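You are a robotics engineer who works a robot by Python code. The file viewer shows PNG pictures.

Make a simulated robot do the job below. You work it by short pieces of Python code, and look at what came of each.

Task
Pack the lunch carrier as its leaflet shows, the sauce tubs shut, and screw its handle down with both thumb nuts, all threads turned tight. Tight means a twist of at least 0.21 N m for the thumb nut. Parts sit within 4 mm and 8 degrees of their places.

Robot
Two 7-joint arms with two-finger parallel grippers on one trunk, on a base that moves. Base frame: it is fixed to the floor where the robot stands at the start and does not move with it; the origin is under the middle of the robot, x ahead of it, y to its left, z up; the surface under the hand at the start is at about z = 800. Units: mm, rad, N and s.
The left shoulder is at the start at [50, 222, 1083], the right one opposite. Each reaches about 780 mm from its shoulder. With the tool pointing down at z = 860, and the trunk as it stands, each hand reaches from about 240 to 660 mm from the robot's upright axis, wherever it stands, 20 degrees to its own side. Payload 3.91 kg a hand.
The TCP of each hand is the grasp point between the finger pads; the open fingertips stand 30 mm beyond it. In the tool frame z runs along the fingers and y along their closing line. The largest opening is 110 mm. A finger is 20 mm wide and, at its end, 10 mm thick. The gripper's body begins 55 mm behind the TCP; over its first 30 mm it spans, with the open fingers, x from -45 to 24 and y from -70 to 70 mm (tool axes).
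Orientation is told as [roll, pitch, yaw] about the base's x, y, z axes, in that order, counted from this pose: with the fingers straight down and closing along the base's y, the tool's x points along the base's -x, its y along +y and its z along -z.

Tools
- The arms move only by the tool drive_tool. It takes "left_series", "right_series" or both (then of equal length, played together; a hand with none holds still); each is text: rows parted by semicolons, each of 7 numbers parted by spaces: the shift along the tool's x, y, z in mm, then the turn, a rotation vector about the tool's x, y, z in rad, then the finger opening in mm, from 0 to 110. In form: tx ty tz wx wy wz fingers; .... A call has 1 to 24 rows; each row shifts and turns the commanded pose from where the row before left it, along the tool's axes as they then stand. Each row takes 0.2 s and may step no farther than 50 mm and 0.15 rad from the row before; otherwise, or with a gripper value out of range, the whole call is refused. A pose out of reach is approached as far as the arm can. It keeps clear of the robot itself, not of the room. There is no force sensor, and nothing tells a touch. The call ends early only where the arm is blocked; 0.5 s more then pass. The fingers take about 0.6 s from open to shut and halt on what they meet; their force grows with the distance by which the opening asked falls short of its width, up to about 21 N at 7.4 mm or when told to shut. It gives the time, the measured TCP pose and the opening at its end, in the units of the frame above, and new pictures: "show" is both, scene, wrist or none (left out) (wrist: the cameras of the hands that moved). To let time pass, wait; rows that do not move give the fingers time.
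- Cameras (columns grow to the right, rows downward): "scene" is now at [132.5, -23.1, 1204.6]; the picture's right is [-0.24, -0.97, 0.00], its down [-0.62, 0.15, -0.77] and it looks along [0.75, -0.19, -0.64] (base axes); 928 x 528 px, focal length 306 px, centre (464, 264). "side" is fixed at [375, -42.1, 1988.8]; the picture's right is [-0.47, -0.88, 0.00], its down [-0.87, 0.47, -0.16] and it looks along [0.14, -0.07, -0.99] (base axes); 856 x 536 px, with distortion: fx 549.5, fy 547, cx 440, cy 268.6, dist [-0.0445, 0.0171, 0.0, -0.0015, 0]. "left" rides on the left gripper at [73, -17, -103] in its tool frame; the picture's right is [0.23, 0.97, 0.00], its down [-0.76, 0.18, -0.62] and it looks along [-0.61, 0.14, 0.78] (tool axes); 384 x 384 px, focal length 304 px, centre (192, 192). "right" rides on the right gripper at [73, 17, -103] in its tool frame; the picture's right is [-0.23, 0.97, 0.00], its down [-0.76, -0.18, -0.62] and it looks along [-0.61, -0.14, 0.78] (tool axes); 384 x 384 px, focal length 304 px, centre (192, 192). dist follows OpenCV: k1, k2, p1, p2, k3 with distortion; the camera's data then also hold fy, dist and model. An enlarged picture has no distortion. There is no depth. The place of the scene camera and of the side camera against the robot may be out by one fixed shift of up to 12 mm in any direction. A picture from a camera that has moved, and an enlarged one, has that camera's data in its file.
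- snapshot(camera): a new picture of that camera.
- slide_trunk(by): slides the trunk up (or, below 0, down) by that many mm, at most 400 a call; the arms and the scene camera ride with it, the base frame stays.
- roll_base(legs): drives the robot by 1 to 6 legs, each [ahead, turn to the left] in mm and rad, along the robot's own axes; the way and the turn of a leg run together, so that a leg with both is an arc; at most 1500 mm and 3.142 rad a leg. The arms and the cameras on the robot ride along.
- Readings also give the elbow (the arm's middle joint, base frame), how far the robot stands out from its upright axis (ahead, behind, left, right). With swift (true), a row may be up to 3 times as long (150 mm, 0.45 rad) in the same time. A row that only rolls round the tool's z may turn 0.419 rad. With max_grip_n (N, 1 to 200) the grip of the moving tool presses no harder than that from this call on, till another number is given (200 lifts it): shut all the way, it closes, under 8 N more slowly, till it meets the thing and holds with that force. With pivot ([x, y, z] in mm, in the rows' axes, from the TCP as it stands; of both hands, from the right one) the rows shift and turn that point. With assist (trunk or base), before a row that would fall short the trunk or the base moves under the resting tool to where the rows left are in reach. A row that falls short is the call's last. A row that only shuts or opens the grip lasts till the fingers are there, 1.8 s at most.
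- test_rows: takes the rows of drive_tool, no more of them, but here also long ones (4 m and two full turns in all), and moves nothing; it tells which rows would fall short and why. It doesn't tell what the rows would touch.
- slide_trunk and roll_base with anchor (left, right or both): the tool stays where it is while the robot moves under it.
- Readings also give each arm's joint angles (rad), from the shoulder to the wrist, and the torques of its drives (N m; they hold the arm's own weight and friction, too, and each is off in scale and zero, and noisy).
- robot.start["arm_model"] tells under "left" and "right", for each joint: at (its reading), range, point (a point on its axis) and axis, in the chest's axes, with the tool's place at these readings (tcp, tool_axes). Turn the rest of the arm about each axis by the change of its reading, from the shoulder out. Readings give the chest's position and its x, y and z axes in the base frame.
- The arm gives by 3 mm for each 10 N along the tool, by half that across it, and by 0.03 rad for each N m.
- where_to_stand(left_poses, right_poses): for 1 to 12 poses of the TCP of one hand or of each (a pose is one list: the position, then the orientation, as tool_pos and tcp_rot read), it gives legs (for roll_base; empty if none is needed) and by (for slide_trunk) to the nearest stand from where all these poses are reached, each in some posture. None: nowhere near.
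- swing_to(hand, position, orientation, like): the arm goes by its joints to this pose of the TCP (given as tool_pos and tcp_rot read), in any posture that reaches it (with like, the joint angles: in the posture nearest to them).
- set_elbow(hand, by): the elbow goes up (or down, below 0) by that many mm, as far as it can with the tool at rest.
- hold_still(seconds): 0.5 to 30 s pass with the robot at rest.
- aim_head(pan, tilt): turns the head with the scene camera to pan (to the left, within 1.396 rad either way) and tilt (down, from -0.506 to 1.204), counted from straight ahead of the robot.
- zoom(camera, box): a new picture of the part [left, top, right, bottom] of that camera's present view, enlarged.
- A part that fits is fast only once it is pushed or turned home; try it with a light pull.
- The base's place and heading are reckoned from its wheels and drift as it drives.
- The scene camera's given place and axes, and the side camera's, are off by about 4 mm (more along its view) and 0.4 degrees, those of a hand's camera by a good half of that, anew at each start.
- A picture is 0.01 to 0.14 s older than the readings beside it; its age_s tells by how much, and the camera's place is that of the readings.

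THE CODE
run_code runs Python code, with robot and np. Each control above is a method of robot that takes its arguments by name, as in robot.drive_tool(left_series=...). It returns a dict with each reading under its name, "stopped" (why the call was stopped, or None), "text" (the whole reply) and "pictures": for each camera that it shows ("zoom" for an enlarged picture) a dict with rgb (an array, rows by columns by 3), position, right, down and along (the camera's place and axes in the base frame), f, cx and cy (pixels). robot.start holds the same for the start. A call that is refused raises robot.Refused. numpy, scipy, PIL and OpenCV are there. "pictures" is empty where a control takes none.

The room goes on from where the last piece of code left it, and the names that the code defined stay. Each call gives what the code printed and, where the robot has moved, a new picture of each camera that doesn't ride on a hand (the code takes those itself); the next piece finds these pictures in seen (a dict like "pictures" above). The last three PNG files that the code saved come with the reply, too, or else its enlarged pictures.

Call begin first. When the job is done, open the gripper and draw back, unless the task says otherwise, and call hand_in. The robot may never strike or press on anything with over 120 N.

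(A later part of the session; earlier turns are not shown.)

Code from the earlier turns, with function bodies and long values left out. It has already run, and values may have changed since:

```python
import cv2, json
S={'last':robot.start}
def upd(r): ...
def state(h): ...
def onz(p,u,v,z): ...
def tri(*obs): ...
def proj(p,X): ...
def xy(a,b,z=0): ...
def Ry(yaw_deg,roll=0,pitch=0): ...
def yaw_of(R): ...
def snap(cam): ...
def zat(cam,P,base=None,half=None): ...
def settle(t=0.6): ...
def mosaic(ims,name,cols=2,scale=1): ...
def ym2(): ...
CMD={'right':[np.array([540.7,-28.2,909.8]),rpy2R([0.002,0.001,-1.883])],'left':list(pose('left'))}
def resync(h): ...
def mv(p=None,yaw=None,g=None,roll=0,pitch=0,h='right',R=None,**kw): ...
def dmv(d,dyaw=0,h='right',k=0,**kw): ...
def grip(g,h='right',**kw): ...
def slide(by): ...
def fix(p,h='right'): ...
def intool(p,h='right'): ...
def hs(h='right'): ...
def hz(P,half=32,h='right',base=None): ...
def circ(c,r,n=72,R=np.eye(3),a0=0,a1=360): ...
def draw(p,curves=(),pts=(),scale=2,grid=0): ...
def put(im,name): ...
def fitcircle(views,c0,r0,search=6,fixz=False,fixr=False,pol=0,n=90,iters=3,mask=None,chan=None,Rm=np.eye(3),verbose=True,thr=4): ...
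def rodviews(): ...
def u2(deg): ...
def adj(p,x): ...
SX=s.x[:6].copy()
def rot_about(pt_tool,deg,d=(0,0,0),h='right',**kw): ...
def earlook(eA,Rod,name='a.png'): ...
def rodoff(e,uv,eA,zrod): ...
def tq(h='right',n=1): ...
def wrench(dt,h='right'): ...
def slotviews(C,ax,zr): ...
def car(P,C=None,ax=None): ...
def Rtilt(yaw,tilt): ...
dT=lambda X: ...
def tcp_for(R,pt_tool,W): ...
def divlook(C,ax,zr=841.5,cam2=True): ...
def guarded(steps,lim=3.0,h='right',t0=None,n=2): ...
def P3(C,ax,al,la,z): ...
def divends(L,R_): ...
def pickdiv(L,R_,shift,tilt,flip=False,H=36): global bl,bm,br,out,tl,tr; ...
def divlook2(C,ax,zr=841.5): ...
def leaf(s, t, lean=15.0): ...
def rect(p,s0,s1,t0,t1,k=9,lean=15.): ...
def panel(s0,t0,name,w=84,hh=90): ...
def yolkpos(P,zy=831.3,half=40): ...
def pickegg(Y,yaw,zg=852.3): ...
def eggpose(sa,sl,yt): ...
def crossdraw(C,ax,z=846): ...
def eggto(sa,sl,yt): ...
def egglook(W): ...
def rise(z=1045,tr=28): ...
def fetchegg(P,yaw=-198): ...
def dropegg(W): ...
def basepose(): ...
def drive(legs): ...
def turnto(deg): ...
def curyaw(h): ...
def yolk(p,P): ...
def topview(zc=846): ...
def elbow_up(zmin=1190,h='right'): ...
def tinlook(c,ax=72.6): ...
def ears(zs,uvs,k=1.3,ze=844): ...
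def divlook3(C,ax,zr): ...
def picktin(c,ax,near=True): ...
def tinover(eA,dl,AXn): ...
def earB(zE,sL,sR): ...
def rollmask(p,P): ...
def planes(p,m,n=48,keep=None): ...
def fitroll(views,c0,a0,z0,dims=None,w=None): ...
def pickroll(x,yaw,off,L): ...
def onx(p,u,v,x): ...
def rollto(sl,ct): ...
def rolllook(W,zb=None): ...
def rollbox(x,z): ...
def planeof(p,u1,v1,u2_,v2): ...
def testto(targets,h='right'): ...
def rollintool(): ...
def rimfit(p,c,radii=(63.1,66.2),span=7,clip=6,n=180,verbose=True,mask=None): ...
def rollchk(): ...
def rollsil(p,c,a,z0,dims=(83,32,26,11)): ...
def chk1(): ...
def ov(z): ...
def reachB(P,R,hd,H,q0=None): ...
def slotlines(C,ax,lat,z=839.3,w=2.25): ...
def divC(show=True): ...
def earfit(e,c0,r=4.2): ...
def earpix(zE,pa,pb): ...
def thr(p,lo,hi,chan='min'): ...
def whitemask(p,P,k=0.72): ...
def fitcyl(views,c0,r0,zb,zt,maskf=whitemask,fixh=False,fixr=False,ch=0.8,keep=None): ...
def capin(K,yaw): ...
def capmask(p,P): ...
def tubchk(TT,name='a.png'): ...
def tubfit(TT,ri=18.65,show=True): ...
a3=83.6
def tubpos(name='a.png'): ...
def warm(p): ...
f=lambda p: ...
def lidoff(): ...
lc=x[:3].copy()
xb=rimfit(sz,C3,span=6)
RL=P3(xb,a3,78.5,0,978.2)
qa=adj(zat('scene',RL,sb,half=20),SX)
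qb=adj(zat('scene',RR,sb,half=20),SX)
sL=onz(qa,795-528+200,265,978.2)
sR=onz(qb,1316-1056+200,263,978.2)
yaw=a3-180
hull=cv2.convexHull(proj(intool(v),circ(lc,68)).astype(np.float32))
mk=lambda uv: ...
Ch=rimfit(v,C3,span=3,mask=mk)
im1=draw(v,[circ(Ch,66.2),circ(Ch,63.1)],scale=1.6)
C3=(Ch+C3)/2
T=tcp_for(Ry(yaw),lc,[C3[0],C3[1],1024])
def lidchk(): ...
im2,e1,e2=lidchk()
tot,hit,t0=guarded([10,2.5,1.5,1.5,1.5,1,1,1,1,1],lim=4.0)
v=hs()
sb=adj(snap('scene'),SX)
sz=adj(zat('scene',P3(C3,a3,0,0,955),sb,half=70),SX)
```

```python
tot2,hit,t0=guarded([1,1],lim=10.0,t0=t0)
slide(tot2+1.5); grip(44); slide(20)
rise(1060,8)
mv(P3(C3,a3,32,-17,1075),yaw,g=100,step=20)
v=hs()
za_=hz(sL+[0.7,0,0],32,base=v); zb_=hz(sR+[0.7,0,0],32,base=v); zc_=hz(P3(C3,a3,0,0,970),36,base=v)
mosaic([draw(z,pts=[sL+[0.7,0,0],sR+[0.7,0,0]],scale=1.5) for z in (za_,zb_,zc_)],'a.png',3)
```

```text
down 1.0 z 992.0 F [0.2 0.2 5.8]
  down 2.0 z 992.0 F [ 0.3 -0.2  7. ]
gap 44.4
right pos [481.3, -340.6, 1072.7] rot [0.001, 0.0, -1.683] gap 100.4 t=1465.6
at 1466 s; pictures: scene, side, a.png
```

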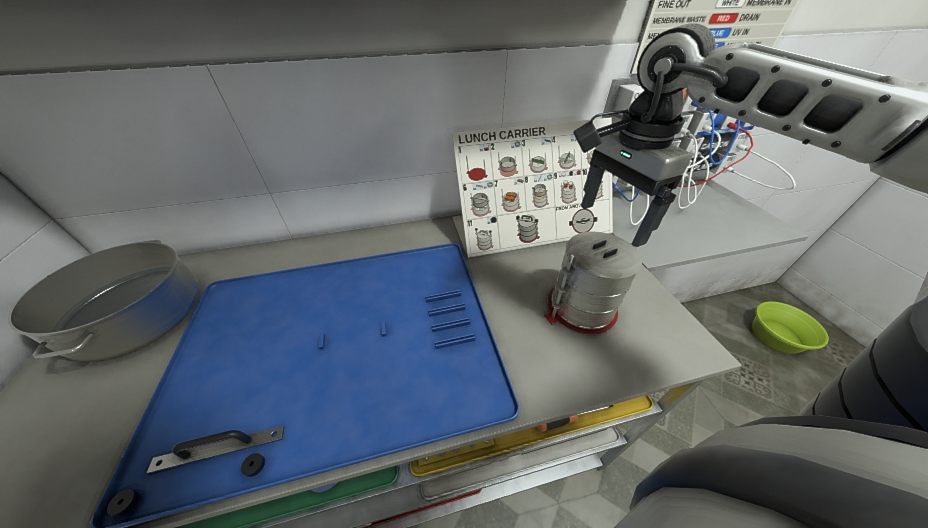

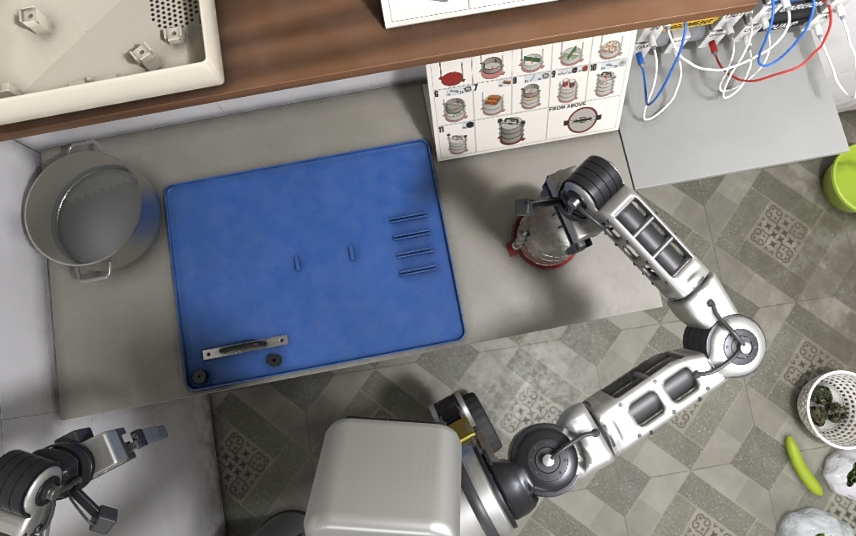

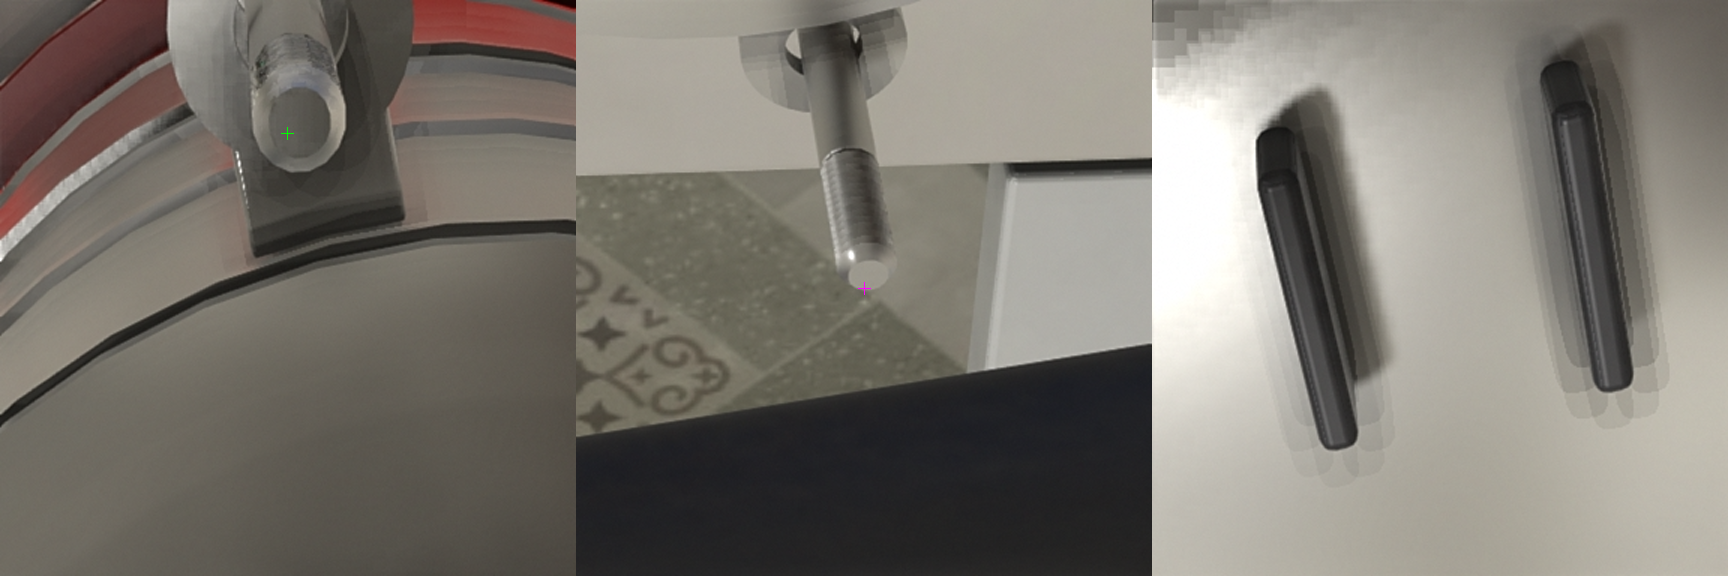

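```python
hL=onz(za_,300/1.5,121/1.5,978.2); hR=onz(zb_,(869-576)/1.5,275/1.5,978.2)
AX=np.degrees(np.arctan2(*(hL-hR)[1::-1])); CC=(hL+hR)/2; print(hL,hR,np.linalg.norm(hL-hR),AX)
Y=[onz(zc_,(u-1152)/1.5,v_/1.5,970.1) for u,v_ in ((1277,181),(1339,443),(1572,112),(1613,385))]
print([car(y,CC,AX).tolist() for y in Y])
slide(-15)
mv([540,-130,1070],-107,g=60,step=30,quiet=True); elbow_up()
turnto(42); resync('right')
r=upd(robot.aim_head(pan=-0.6,tilt=0.8)); settle(0.5)
sb=adj(snap('scene'),SX); HD=xy(458,482,810); zh=adj(zat('scene',HD,sb,half=100),SX); put(draw(zh,pts=[HD],scale=1.6),'a.png')
```

```text
[ 502.  -296.9  978.2] [ 484.9 -453.9  978.2] 157.93810578656365 83.78251009337221
[[14.44, -13.82, 970.1], [-13.56, -13.67, 970.1], [14.81, 13.08, 970.1], [-13.33, 13.14, 970.1]]
base [133.5 120.1   0. ] 44.06 right pos [601.3, 219.6, 1069.1] rot [0.006, 0.004, -1.094] gap 60.1 t=1472.5 [615.6, -61.5, 1202.5]
at 1475 s; pictures: scene, side, a.png
```

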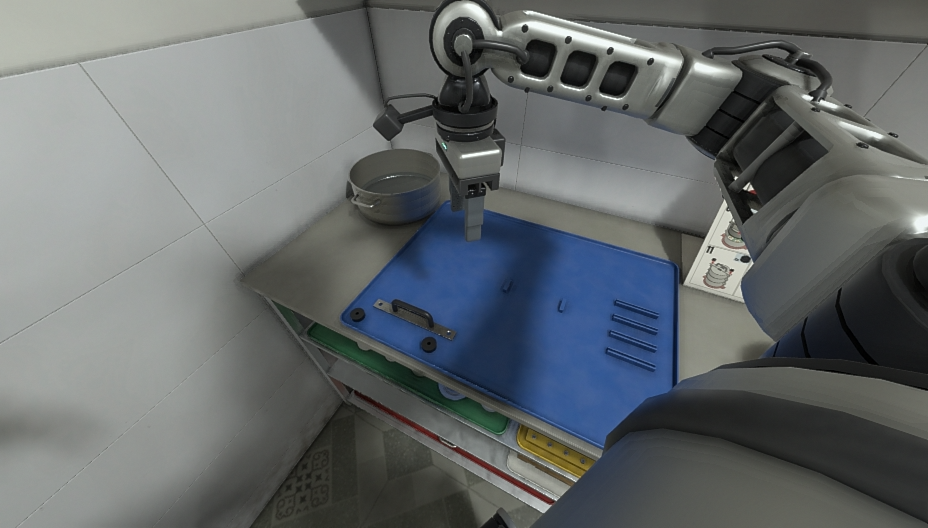

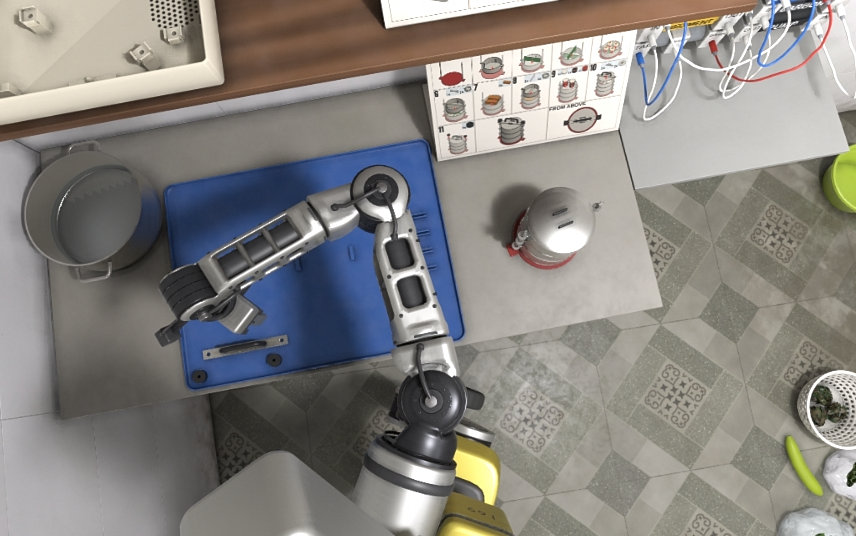

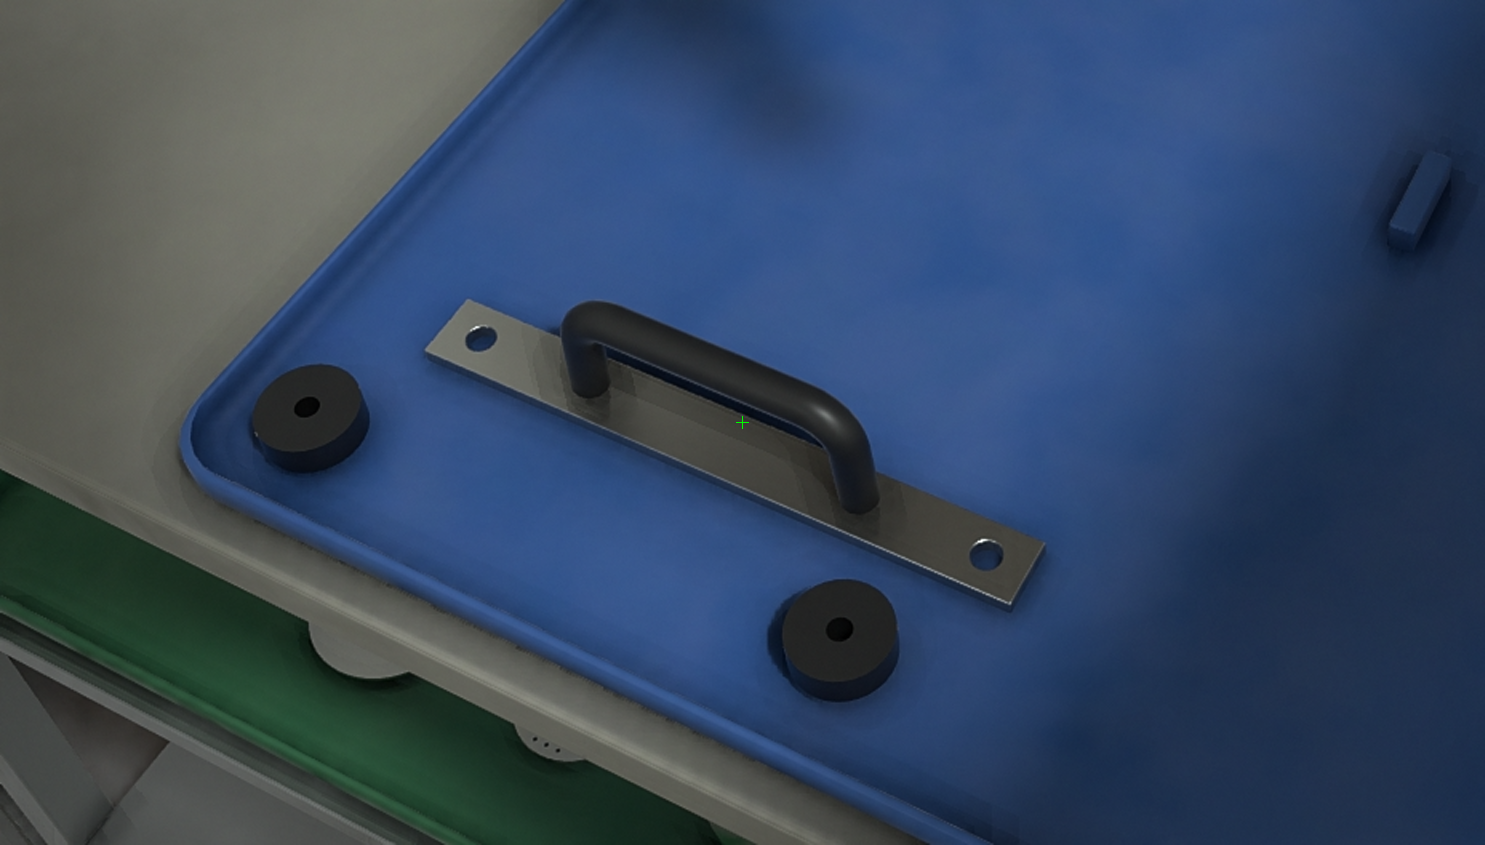

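```python
HA=onz(zh,481/1.6,338/1.6,805); HB=onz(zh,986/1.6,554/1.6,805); N1=onz(zh,840/1.6,629/1.6,814); N2=onz(zh,307/1.6,406/1.6,814)
aH=np.degrees(np.arctan2(*(HA-HB)[1::-1])); print(HA,HB,np.linalg.norm(HA-HB),aH,N1,N2)
HM=(HA+HB)/2; yaw=aH-180
mv(P3(HM,aH,55,-17,950),yaw,g=90,step=25); resync('right')
v=hs(); zs=[hz(h_,32,base=v) for h_ in (HA,HB)]; E=[]
for z,h_ in zip(zs,(HA,HB)):
    x=fitcircle([warm(z)],h_,4.2,search=14,fixz=True,pol=1,iters=5); E.append(x)
mosaic([draw(v,scale=1.4)]+[draw(z,[circ(x[:3],x[3])],scale=1.4) for z,x in zip(zs,E)],'a.png',3)
print(S['last']['right_joint angles'],S['last']['right_elbow'])
```

```text
[602.7 397.9 805. ] [559.3 245.6 805. ] 158.38829215609593 74.10185741750233 [527.2 274.9 814. ] [567.3 431.1 814. ]
right pos [577.5, 379.9, 952.8] rot [0.002, 0.004, -1.847] gap 89.9 t=1477.5
circle [601.23, 398.93, 805.0, 4.24] n [30] med res 0.22
circle [555.96, 241.94, 805.0, 1.6] n [47] med res 0.37
[1.335, 0.48, -1.435, 1.452, -1.782, 1.569, 0.429] [601.4, 92.3, 1144.1]
at 1478 s; pictures: scene, side, a.png
```

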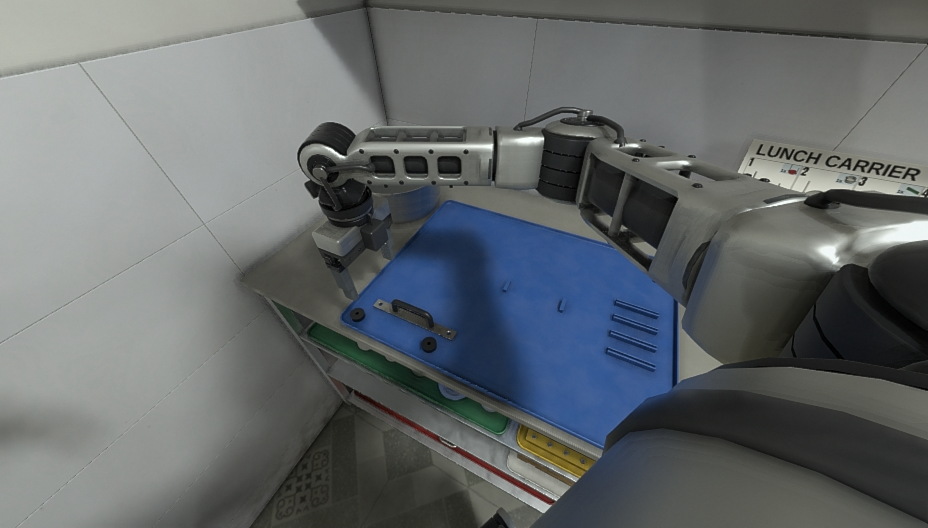

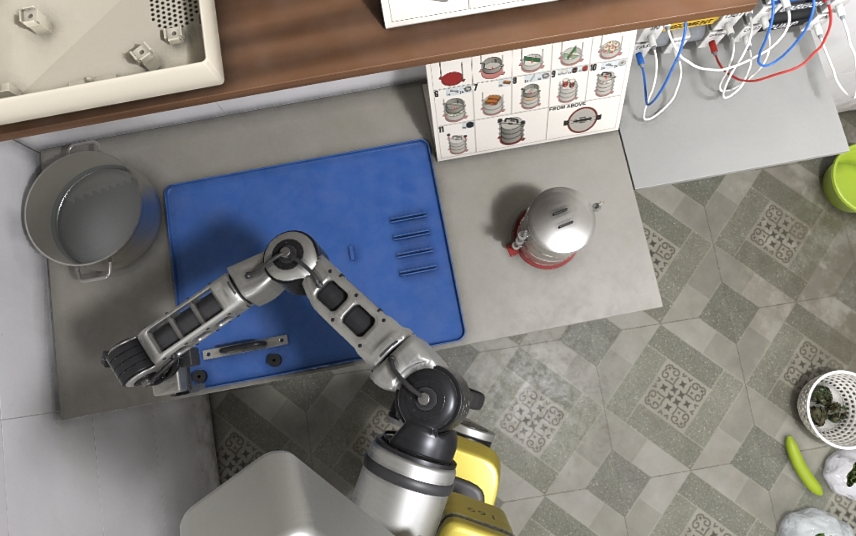

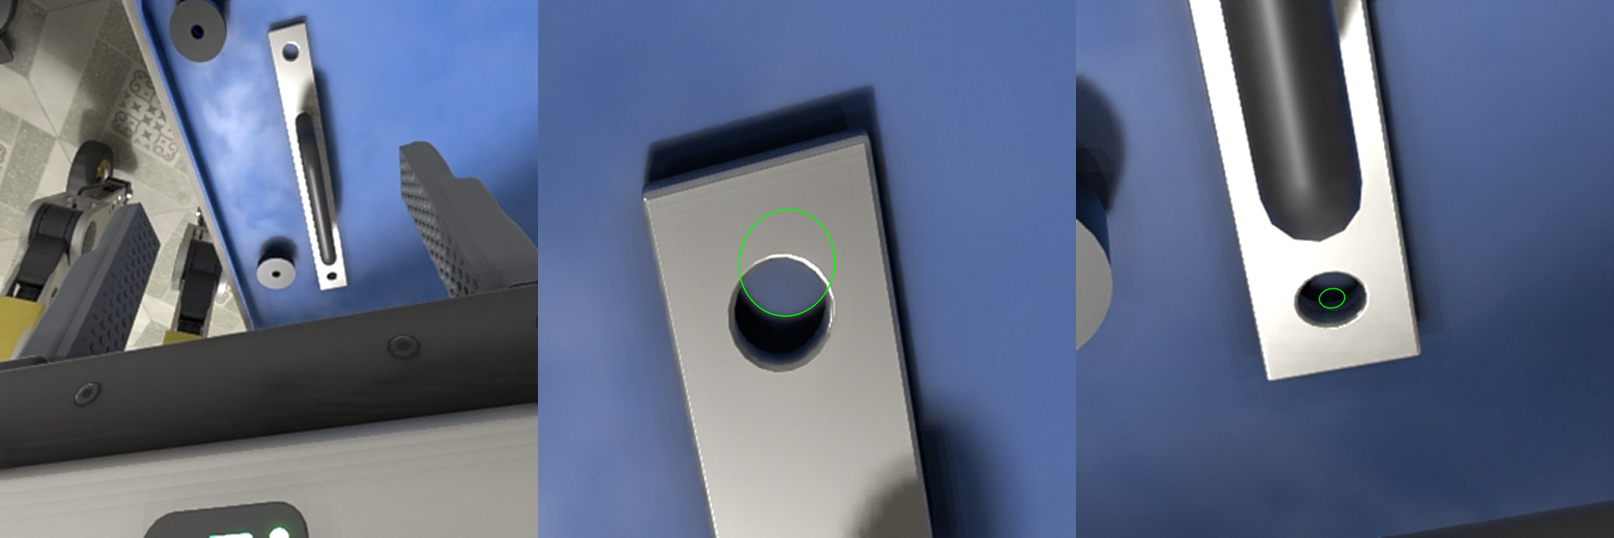

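```python
for z_ in (804,805,806,807):
    A_=onz(zs[0],243/1.4,313/1.4,z_); B_=onz(zs[1],256/1.4,299/1.4,z_); print(z_,A_,B_,np.linalg.norm(A_-B_).round(2),np.degrees(np.arctan2(*(A_-B_)[1::-1])).round(2))
print(tri((zs[0],243/1.4,313/1.4),(zh,481/1.6,338/1.6)),tri((zs[1],256/1.4,299/1.4),(zh,986/1.6,554/1.6)))
HA=onz(zs[0],243/1.4,313/1.4,805); HB=onz(zs[1],256/1.4,299/1.4,805); aH=np.degrees(np.arctan2(*(HA-HB)[1::-1])); HM=(HA+HB)/2
print('width',np.linalg.norm(onz(zs[0],(645-538)/1.4,197/1.4,805)-onz(zs[0],(868-538)/1.4,139/1.4,805)))
sA=onz(zh,481/1.6,338/1.6,805); sB=onz(zh,986/1.6,554/1.6,805); sM=(sA+sB)/2
cur=[np.array([P3(sM,aH,a,0,z_) for a in (-30,30)]) for z_ in (825,830,835,840)]+[np.array([P3(sM,aH,s*42,0,z_) for z_ in (805,830)]) for s in (1,-1)]
put(draw(zh,cur,scale=2)[300:850,450:1400],'a.png')
```

```text
804 [598.9 395.4 804. ] [555.7 241.  804. ] 160.34 74.36
805 [599.  395.6 805. ] [555.9 241.8 805. ] 159.7 74.36
806 [599.  395.8 806. ] [556.1 242.6 806. ] 159.07 74.36
807 [599.1 396.  807. ] [556.4 243.4 807. ] 158.44 74.36
(array([599.5, 396.2, 809.3]), [0.4, 0.4]) (array([556.9, 245. , 809. ]), [0.1, 0.1])
width 19.787376073873137
at 1478 s; pictures: a.png
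```

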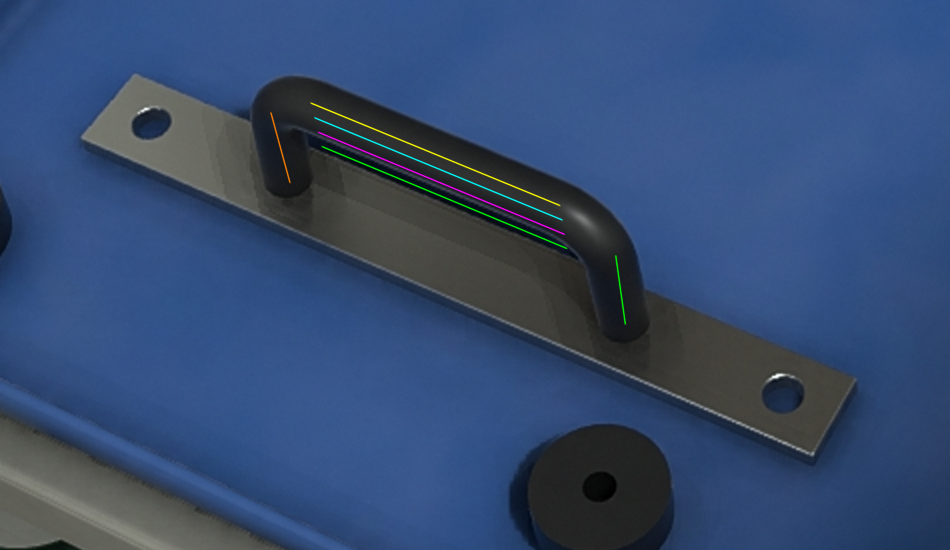

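```python
HA=onz(zs[0],243/1.4,313/1.4,806); HB=onz(zs[1],256/1.4,299/1.4,806); HM=(HA+HB)/2; yaw=aH-180
g=P3(HM,aH,34,0,0)
mv([g[0],g[1],900],yaw,g=30,step=20,quiet=True)
v=hs(); z=hz(HA,32,base=v); put(draw(z,[circ(HA,4.2)],scale=1.5),'b.png'); d=(g-v['P'])*[1,1,0]; print(d)
dmv(0.7*d+[0,0,853-v['P'][2]],step=12)
v=hs(); z=hz(HA,32,base=v); sz=adj(zat('scene',v['P']-[0,0,20],half=50),SX)
mosaic([draw(v,scale=1.375),draw(z,[circ(HA,4.2)],scale=1.375),sz['rgb'][:,200:728]],'a.png',3); print(car(v['P'],HM,aH),yaw_of(v['R'])-yaw)
```

```text
[-0.9  2.2 -0. ]
right pos [588.6, 351.4, 852.9] rot [-0.005, -0.002, -1.847] gap 29.8 t=1481.6
[ 33.9   2.1 853.3] -0.18743603300420375
at 1482 s; pictures: scene, side, b.png, a.png
```

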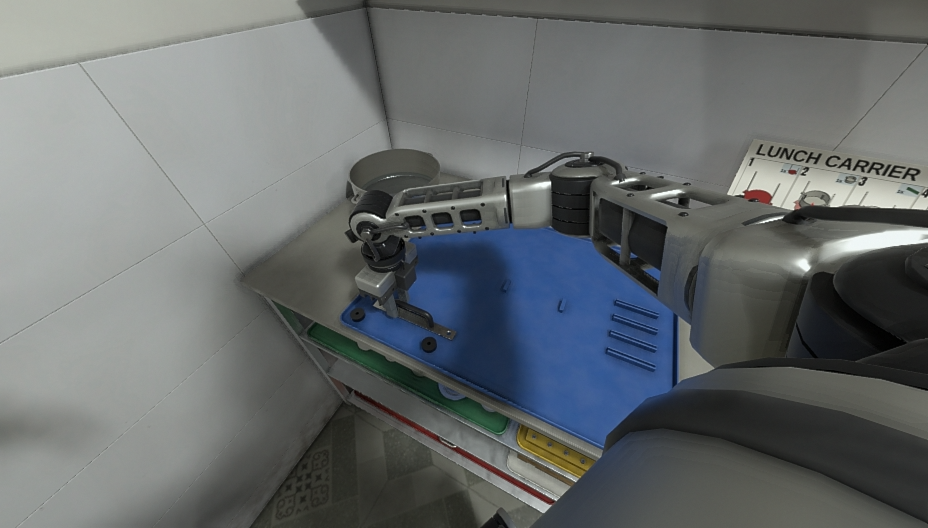

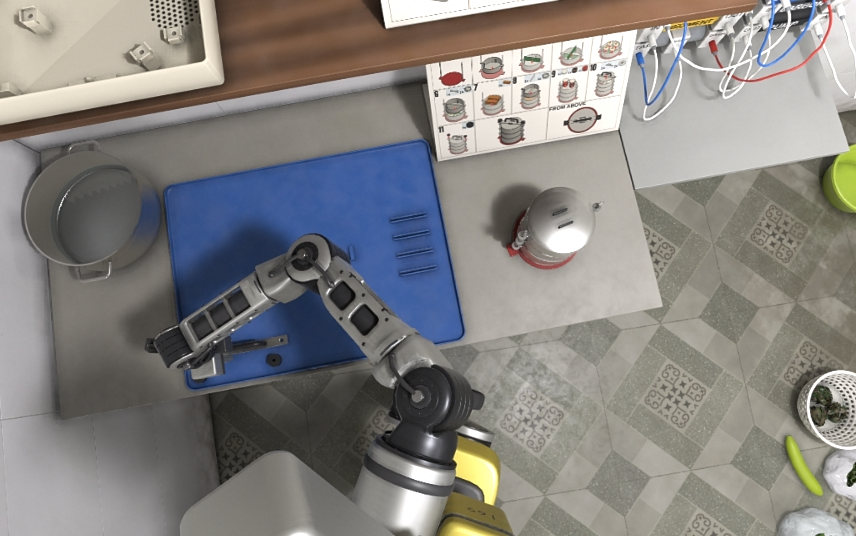

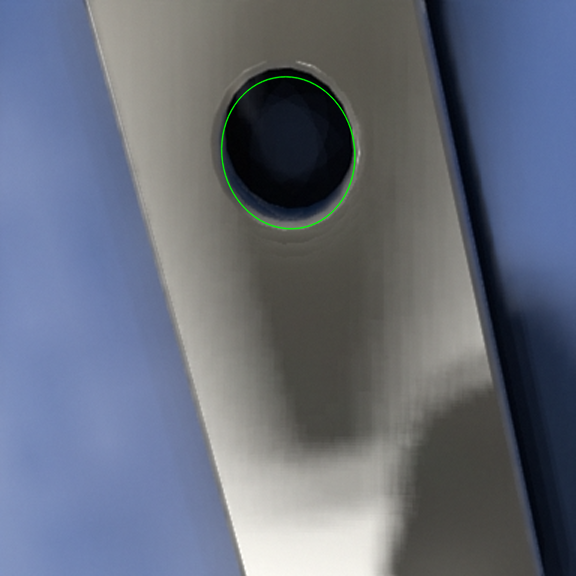

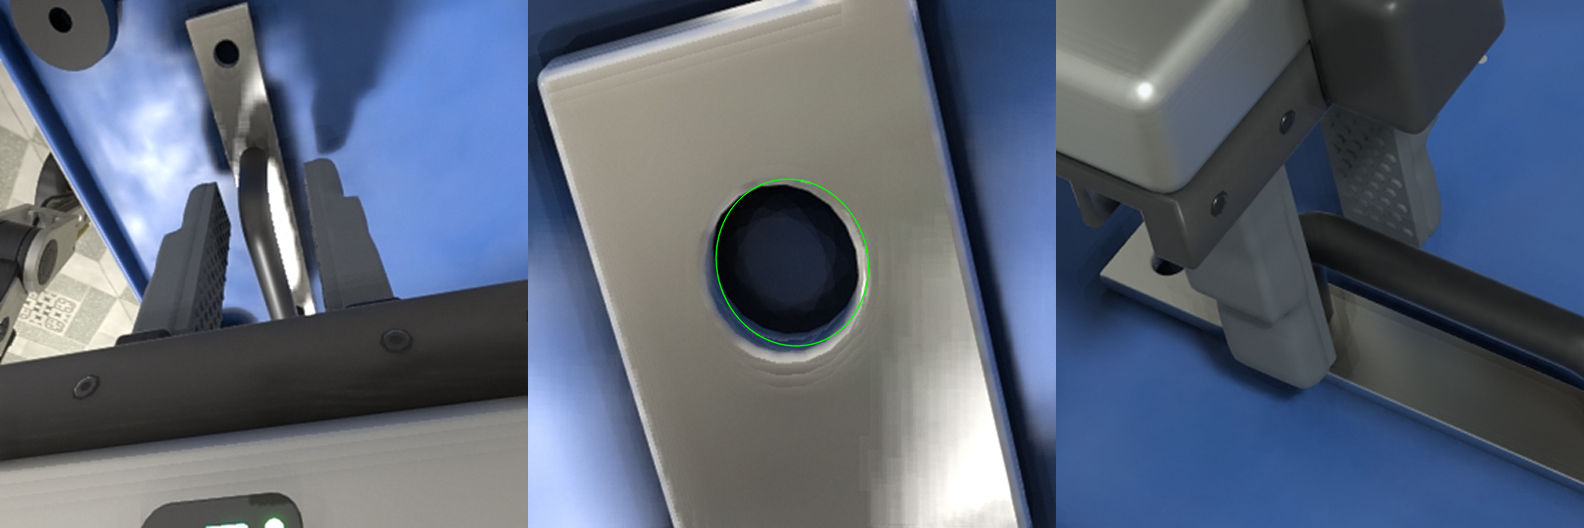

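```python
dmv(-1.8*u2(aH-90),step=5)
grip(17,max_grip_n=200); grip(0)
v=hs(); hz0=v['P'][2]-806; ha0=v['R'].T@(HA-v['P']); print(v['P'],ha0)
slide(25)
v=hs(); hA=np.array([ha0[0],0,hz0]); e=intool(hz(v['P']+v['R']@hA,32,base=v))
sz=adj(zat('scene',v['P']-[0,0,30]-30*u2(aH),half=75),SX)
hl=np.array([hA+[12,10,0],hA+[-171,10,0],hA+[-171,-10,0],hA+[12,-10,0],hA+[12,10,0]])
mosaic([draw(e,[circ(hA,4.2),hl],scale=1.6),draw(sz,[v['P']+hl@v['R'].T],scale=1.16)],'a.png')
```

```text
right pos [586.3, 352.5, 851.6] rot [-0.005, -0.002, -1.847] gap 29.8 t=1482.7
gap 17.0
gap 10.7
[586.5 351.7 853. ] [46.4  0.1 46.5]
at 1487 s; pictures: scene, side
```

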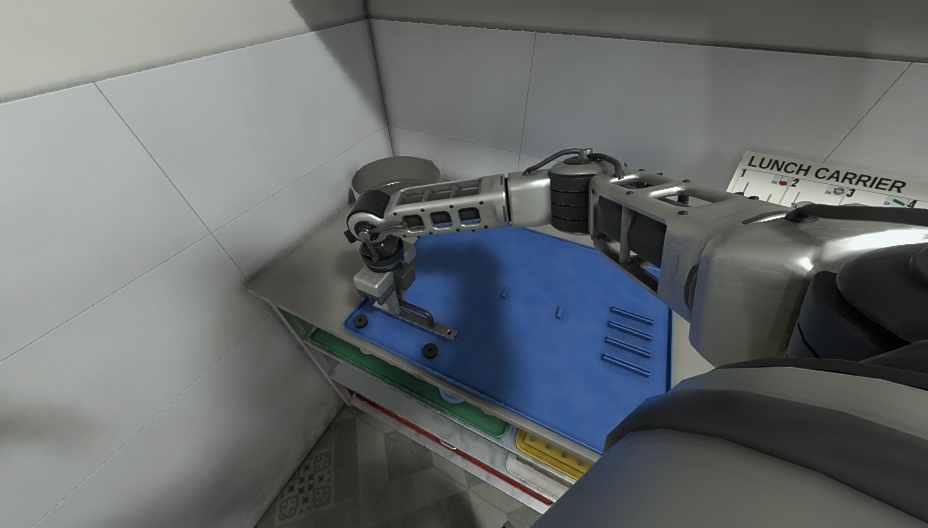

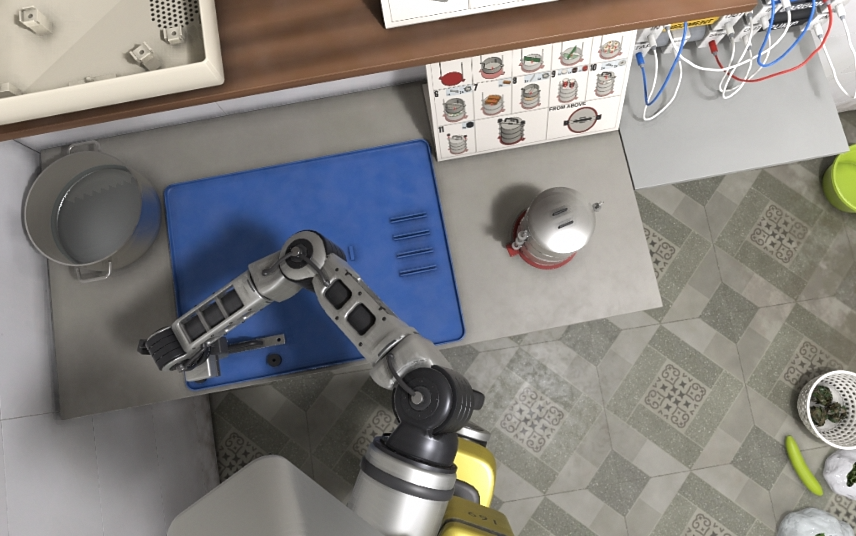

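```python
v=hs(); e=intool(hz(v['P']+v['R']@hA,32,base=v))
sz=adj(zat('scene',v['P']-[0,0,30]-30*u2(aH),half=75),SX)
mosaic([draw(e,[circ(hA,4.2),hl],scale=1.6),draw(sz,[v['P']+hl@v['R'].T],scale=1.16)],'c.png')
print(hA,state('right'))
```

```text
[46.4  0.  47. ] right pos [586.3, 350.8, 877.9] rot [-0.003, -0.01, -1.846] gap 10.7 t=1487.0
at 1487 s; pictures: none, as the robot has not moved
```

```python
put(draw(e,[circ(hA,4.2),hl],scale=1.8),'a.png'); put(draw(sz,[v['P']+hl@v['R'].T],scale=1.4),'b.png')
```

```text
at 1487 s; pictures: a.png, b.png
```

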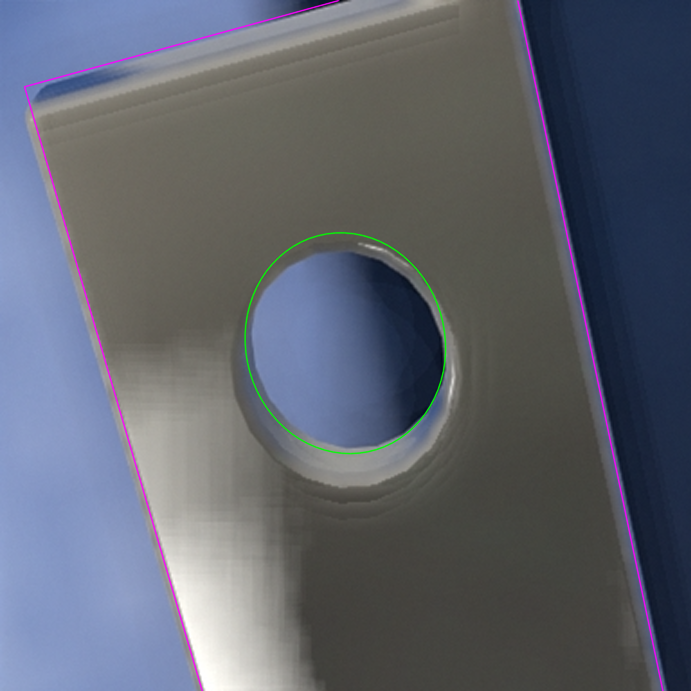

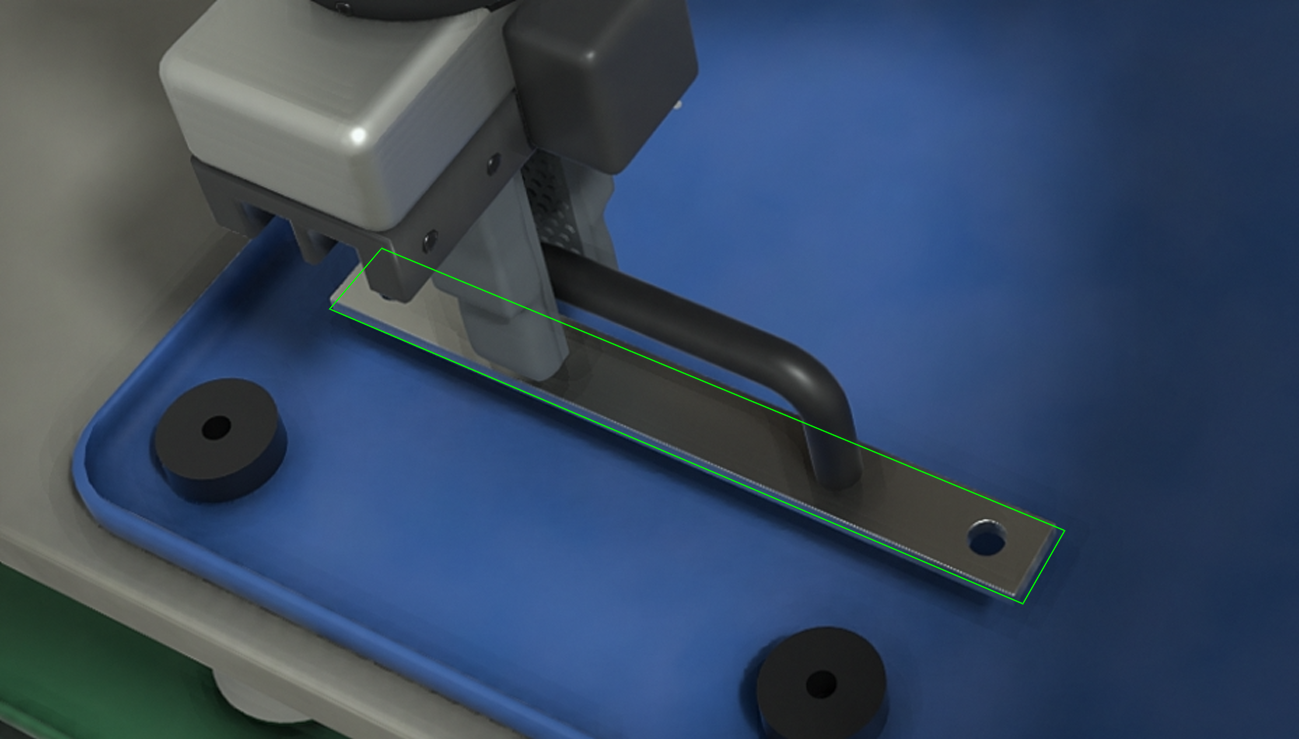

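```python
hA=onz(e,346/1.8,363/1.8,47.0); print(hA); hB=hA-[159.1,0,0]
slide(-10)
p=CMD['right'][0]; mv([p[0],p[1],960],step=20,quiet=True)
mv([580,270,1070],AX-180+44,step=25,astep=0.1,quiet=True); elbow_up()
turnto(0)
r=upd(robot.aim_head(pan=-0.55,tilt=0.75)); settle(0.5); resync('right')
def rodtips(sL,sR):
    sb=adj(snap('scene'),SX); qa=adj(zat('scene',sL,sb,half=20),SX); qb=adj(zat('scene',sR,sb,half=20),SX)
    mosaic([draw(qa,[circ(sL,2.1)],scale=1.5)[:,300:1092],draw(qb,[circ(sR,2.1)],scale=1.5)[:,300:1092]],'a.png'); return qa,qb
qa,qb=rodtips(sL,sR)
```

```text
[45.7 -0.2 47. ]
base [135.7 115.9   0. ] -0.57 right pos [559.1, -85.4, 1066.7] rot [-0.006, -0.001, -1.691] gap 10.7 t=1496.2 [393.3, -315.0, 1207.5]
at 1498 s; pictures: scene, side, a.png
```

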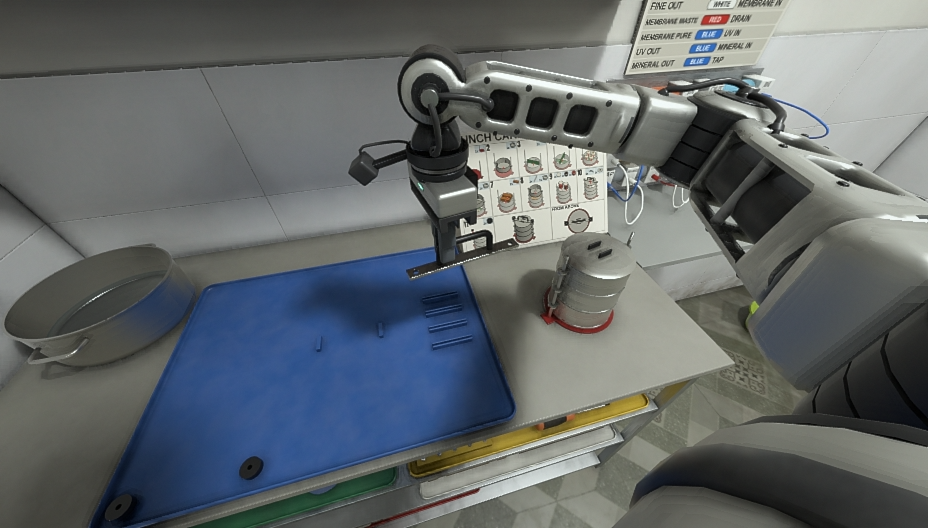

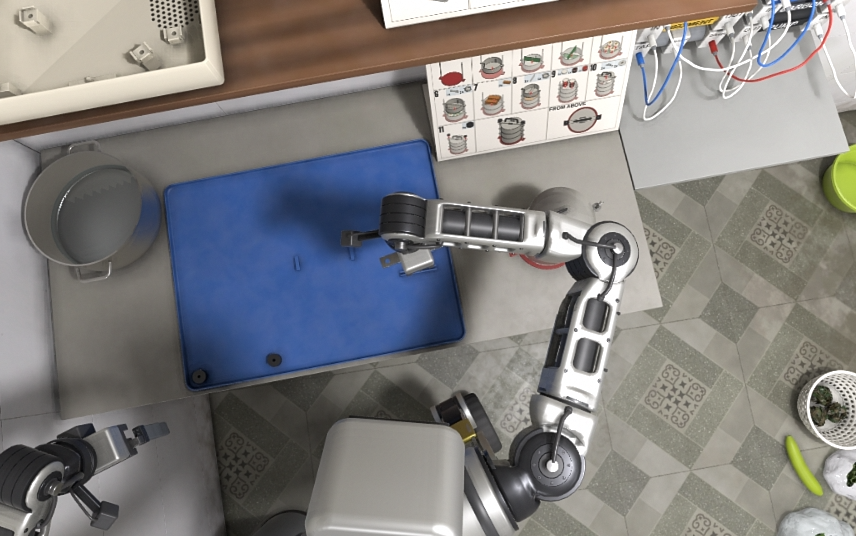

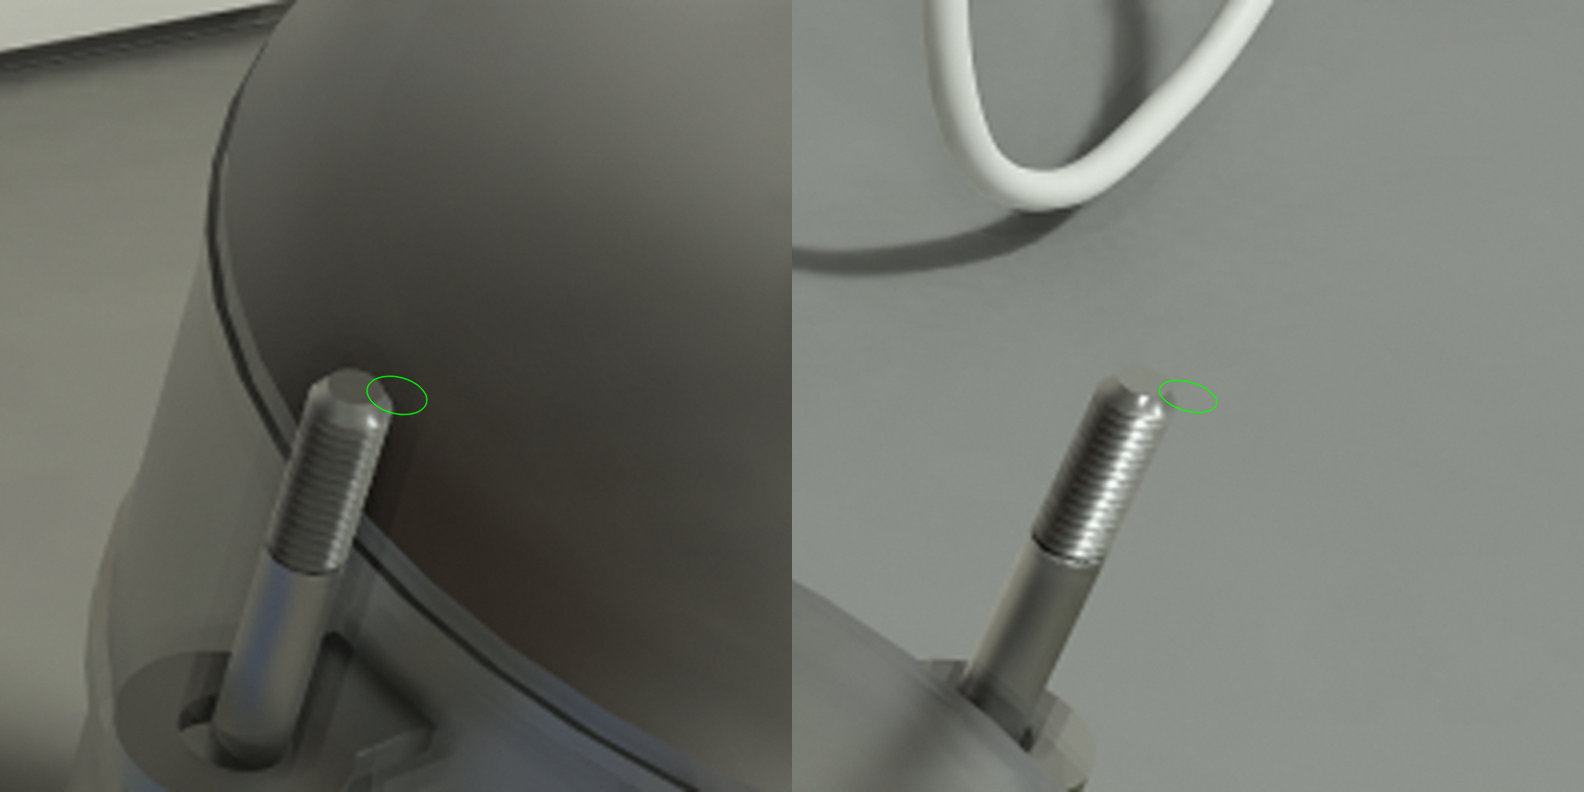

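```python
sL=onz(qa,(353+300)/1.5,386/1.5,978.2); sR=onz(qb,(1139-792+300)/1.5,381/1.5,978.2); AX=np.degrees(np.arctan2(*(sL-sR)[1::-1])); print(sL,sR,np.linalg.norm(sL-sR),AX)
RL=sL+[0.9,0.3,0]; RR=sR+[0.9,0.3,0]; yaw=AX-180
T=tcp_for(Ry(yaw),hA,RL+[0,0,16]); mv([T[0],T[1],1070],yaw,step=25,quiet=True); mv(T,yaw,step=12)
def holechk():
    v=hs(); e=hz(v['P']+v['R']@hA,32,base=v); WA=e['P']+e['R']@hA; WB=e['P']+e['R']@hB
    im0=draw(e,[circ(WA,4.6),circ([WA[0],WA[1],978.2],2.1)],[RL],scale=1.6)
    sb=adj(snap('scene'),SX); ims=[]; qs=[]
    for s_,W in ((sL,WA),(sR,WB)):
        B=np.array([s_[0],s_[1],W[2]]); q=adj(zat('scene',(B+s_)/2,sb,half=20),SX); qs.append(q)
        ims.append(draw(q,[circ(B,4.6),circ(s_,2.1)],scale=1.16)[:,231:845])
    mosaic([im0]+ims,'a.png',3); print('A',car(WA,RL,AX),'B',car(WB,RR,AX)); return e,qs,WA,WB
e,qs,WA,WB=holechk()
```

```text
[ 502.7 -295.4  978.2] [ 486.6 -453.9  978.2] 159.38938796319928 84.19810387796454
right pos [499.0, -337.8, 1041.8] rot [-0.001, 0.0, -1.673] gap 10.7 t=1503.6
A [  2.5  -0.  995.5] B [  2.8  -0.2 995.5]
at 1504 s; pictures: scene, side, a.png
```

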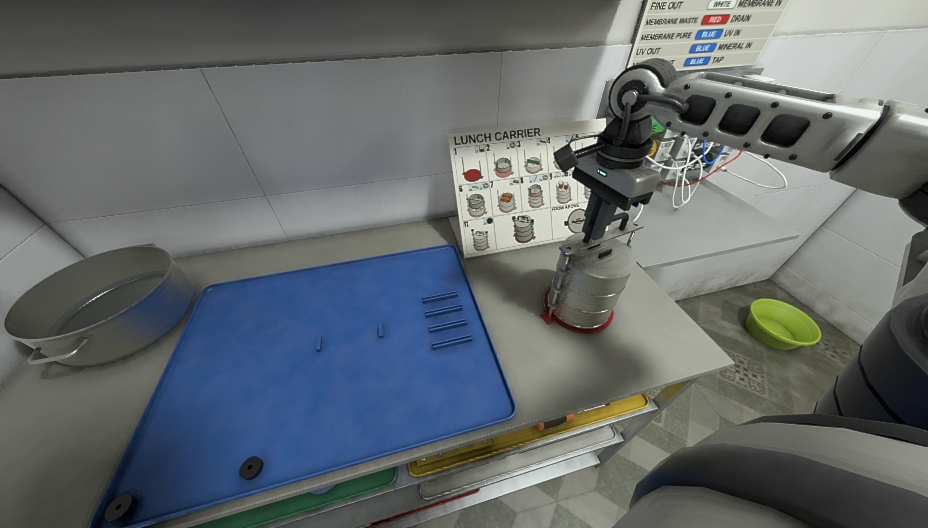

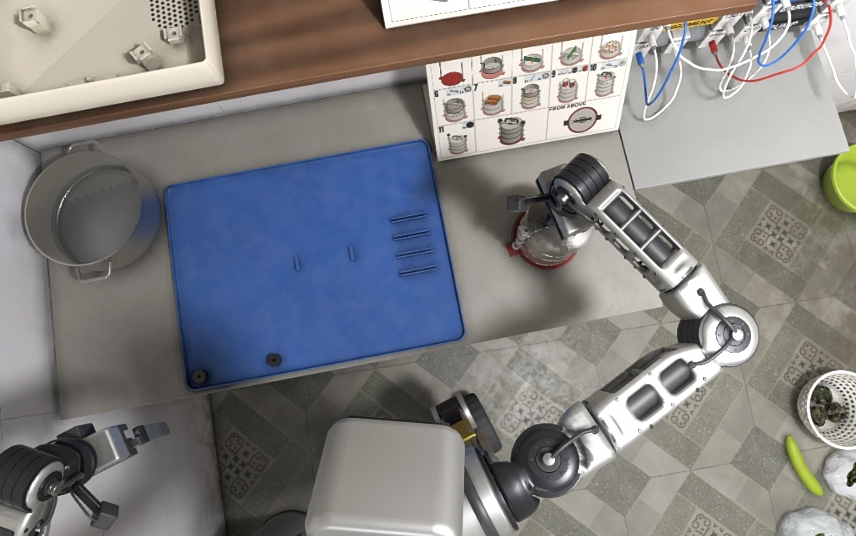

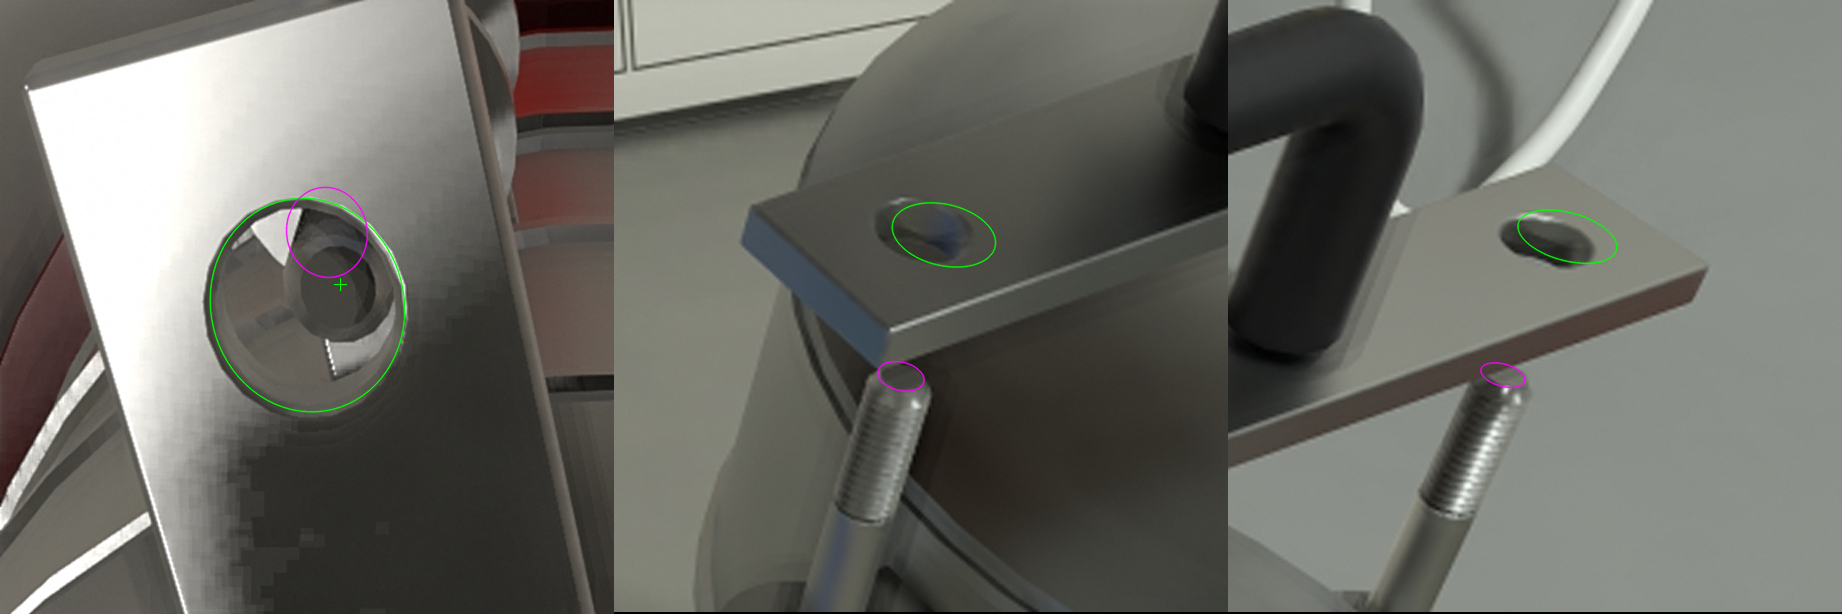

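```python
resync('right')
dmv(-2.2*u2(AX)+[0,0,-8],step=6)
e,qs,WA,WB=holechk()
```

```text
right pos [498.0, -339.8, 1032.8] rot [-0.001, 0.0, -1.673] gap 10.7 t=1505.4
A [  0.5  -0.1 985.9] B [  0.8  -0.3 985.9]
at 1505 s; pictures: scene, side, a.png
```

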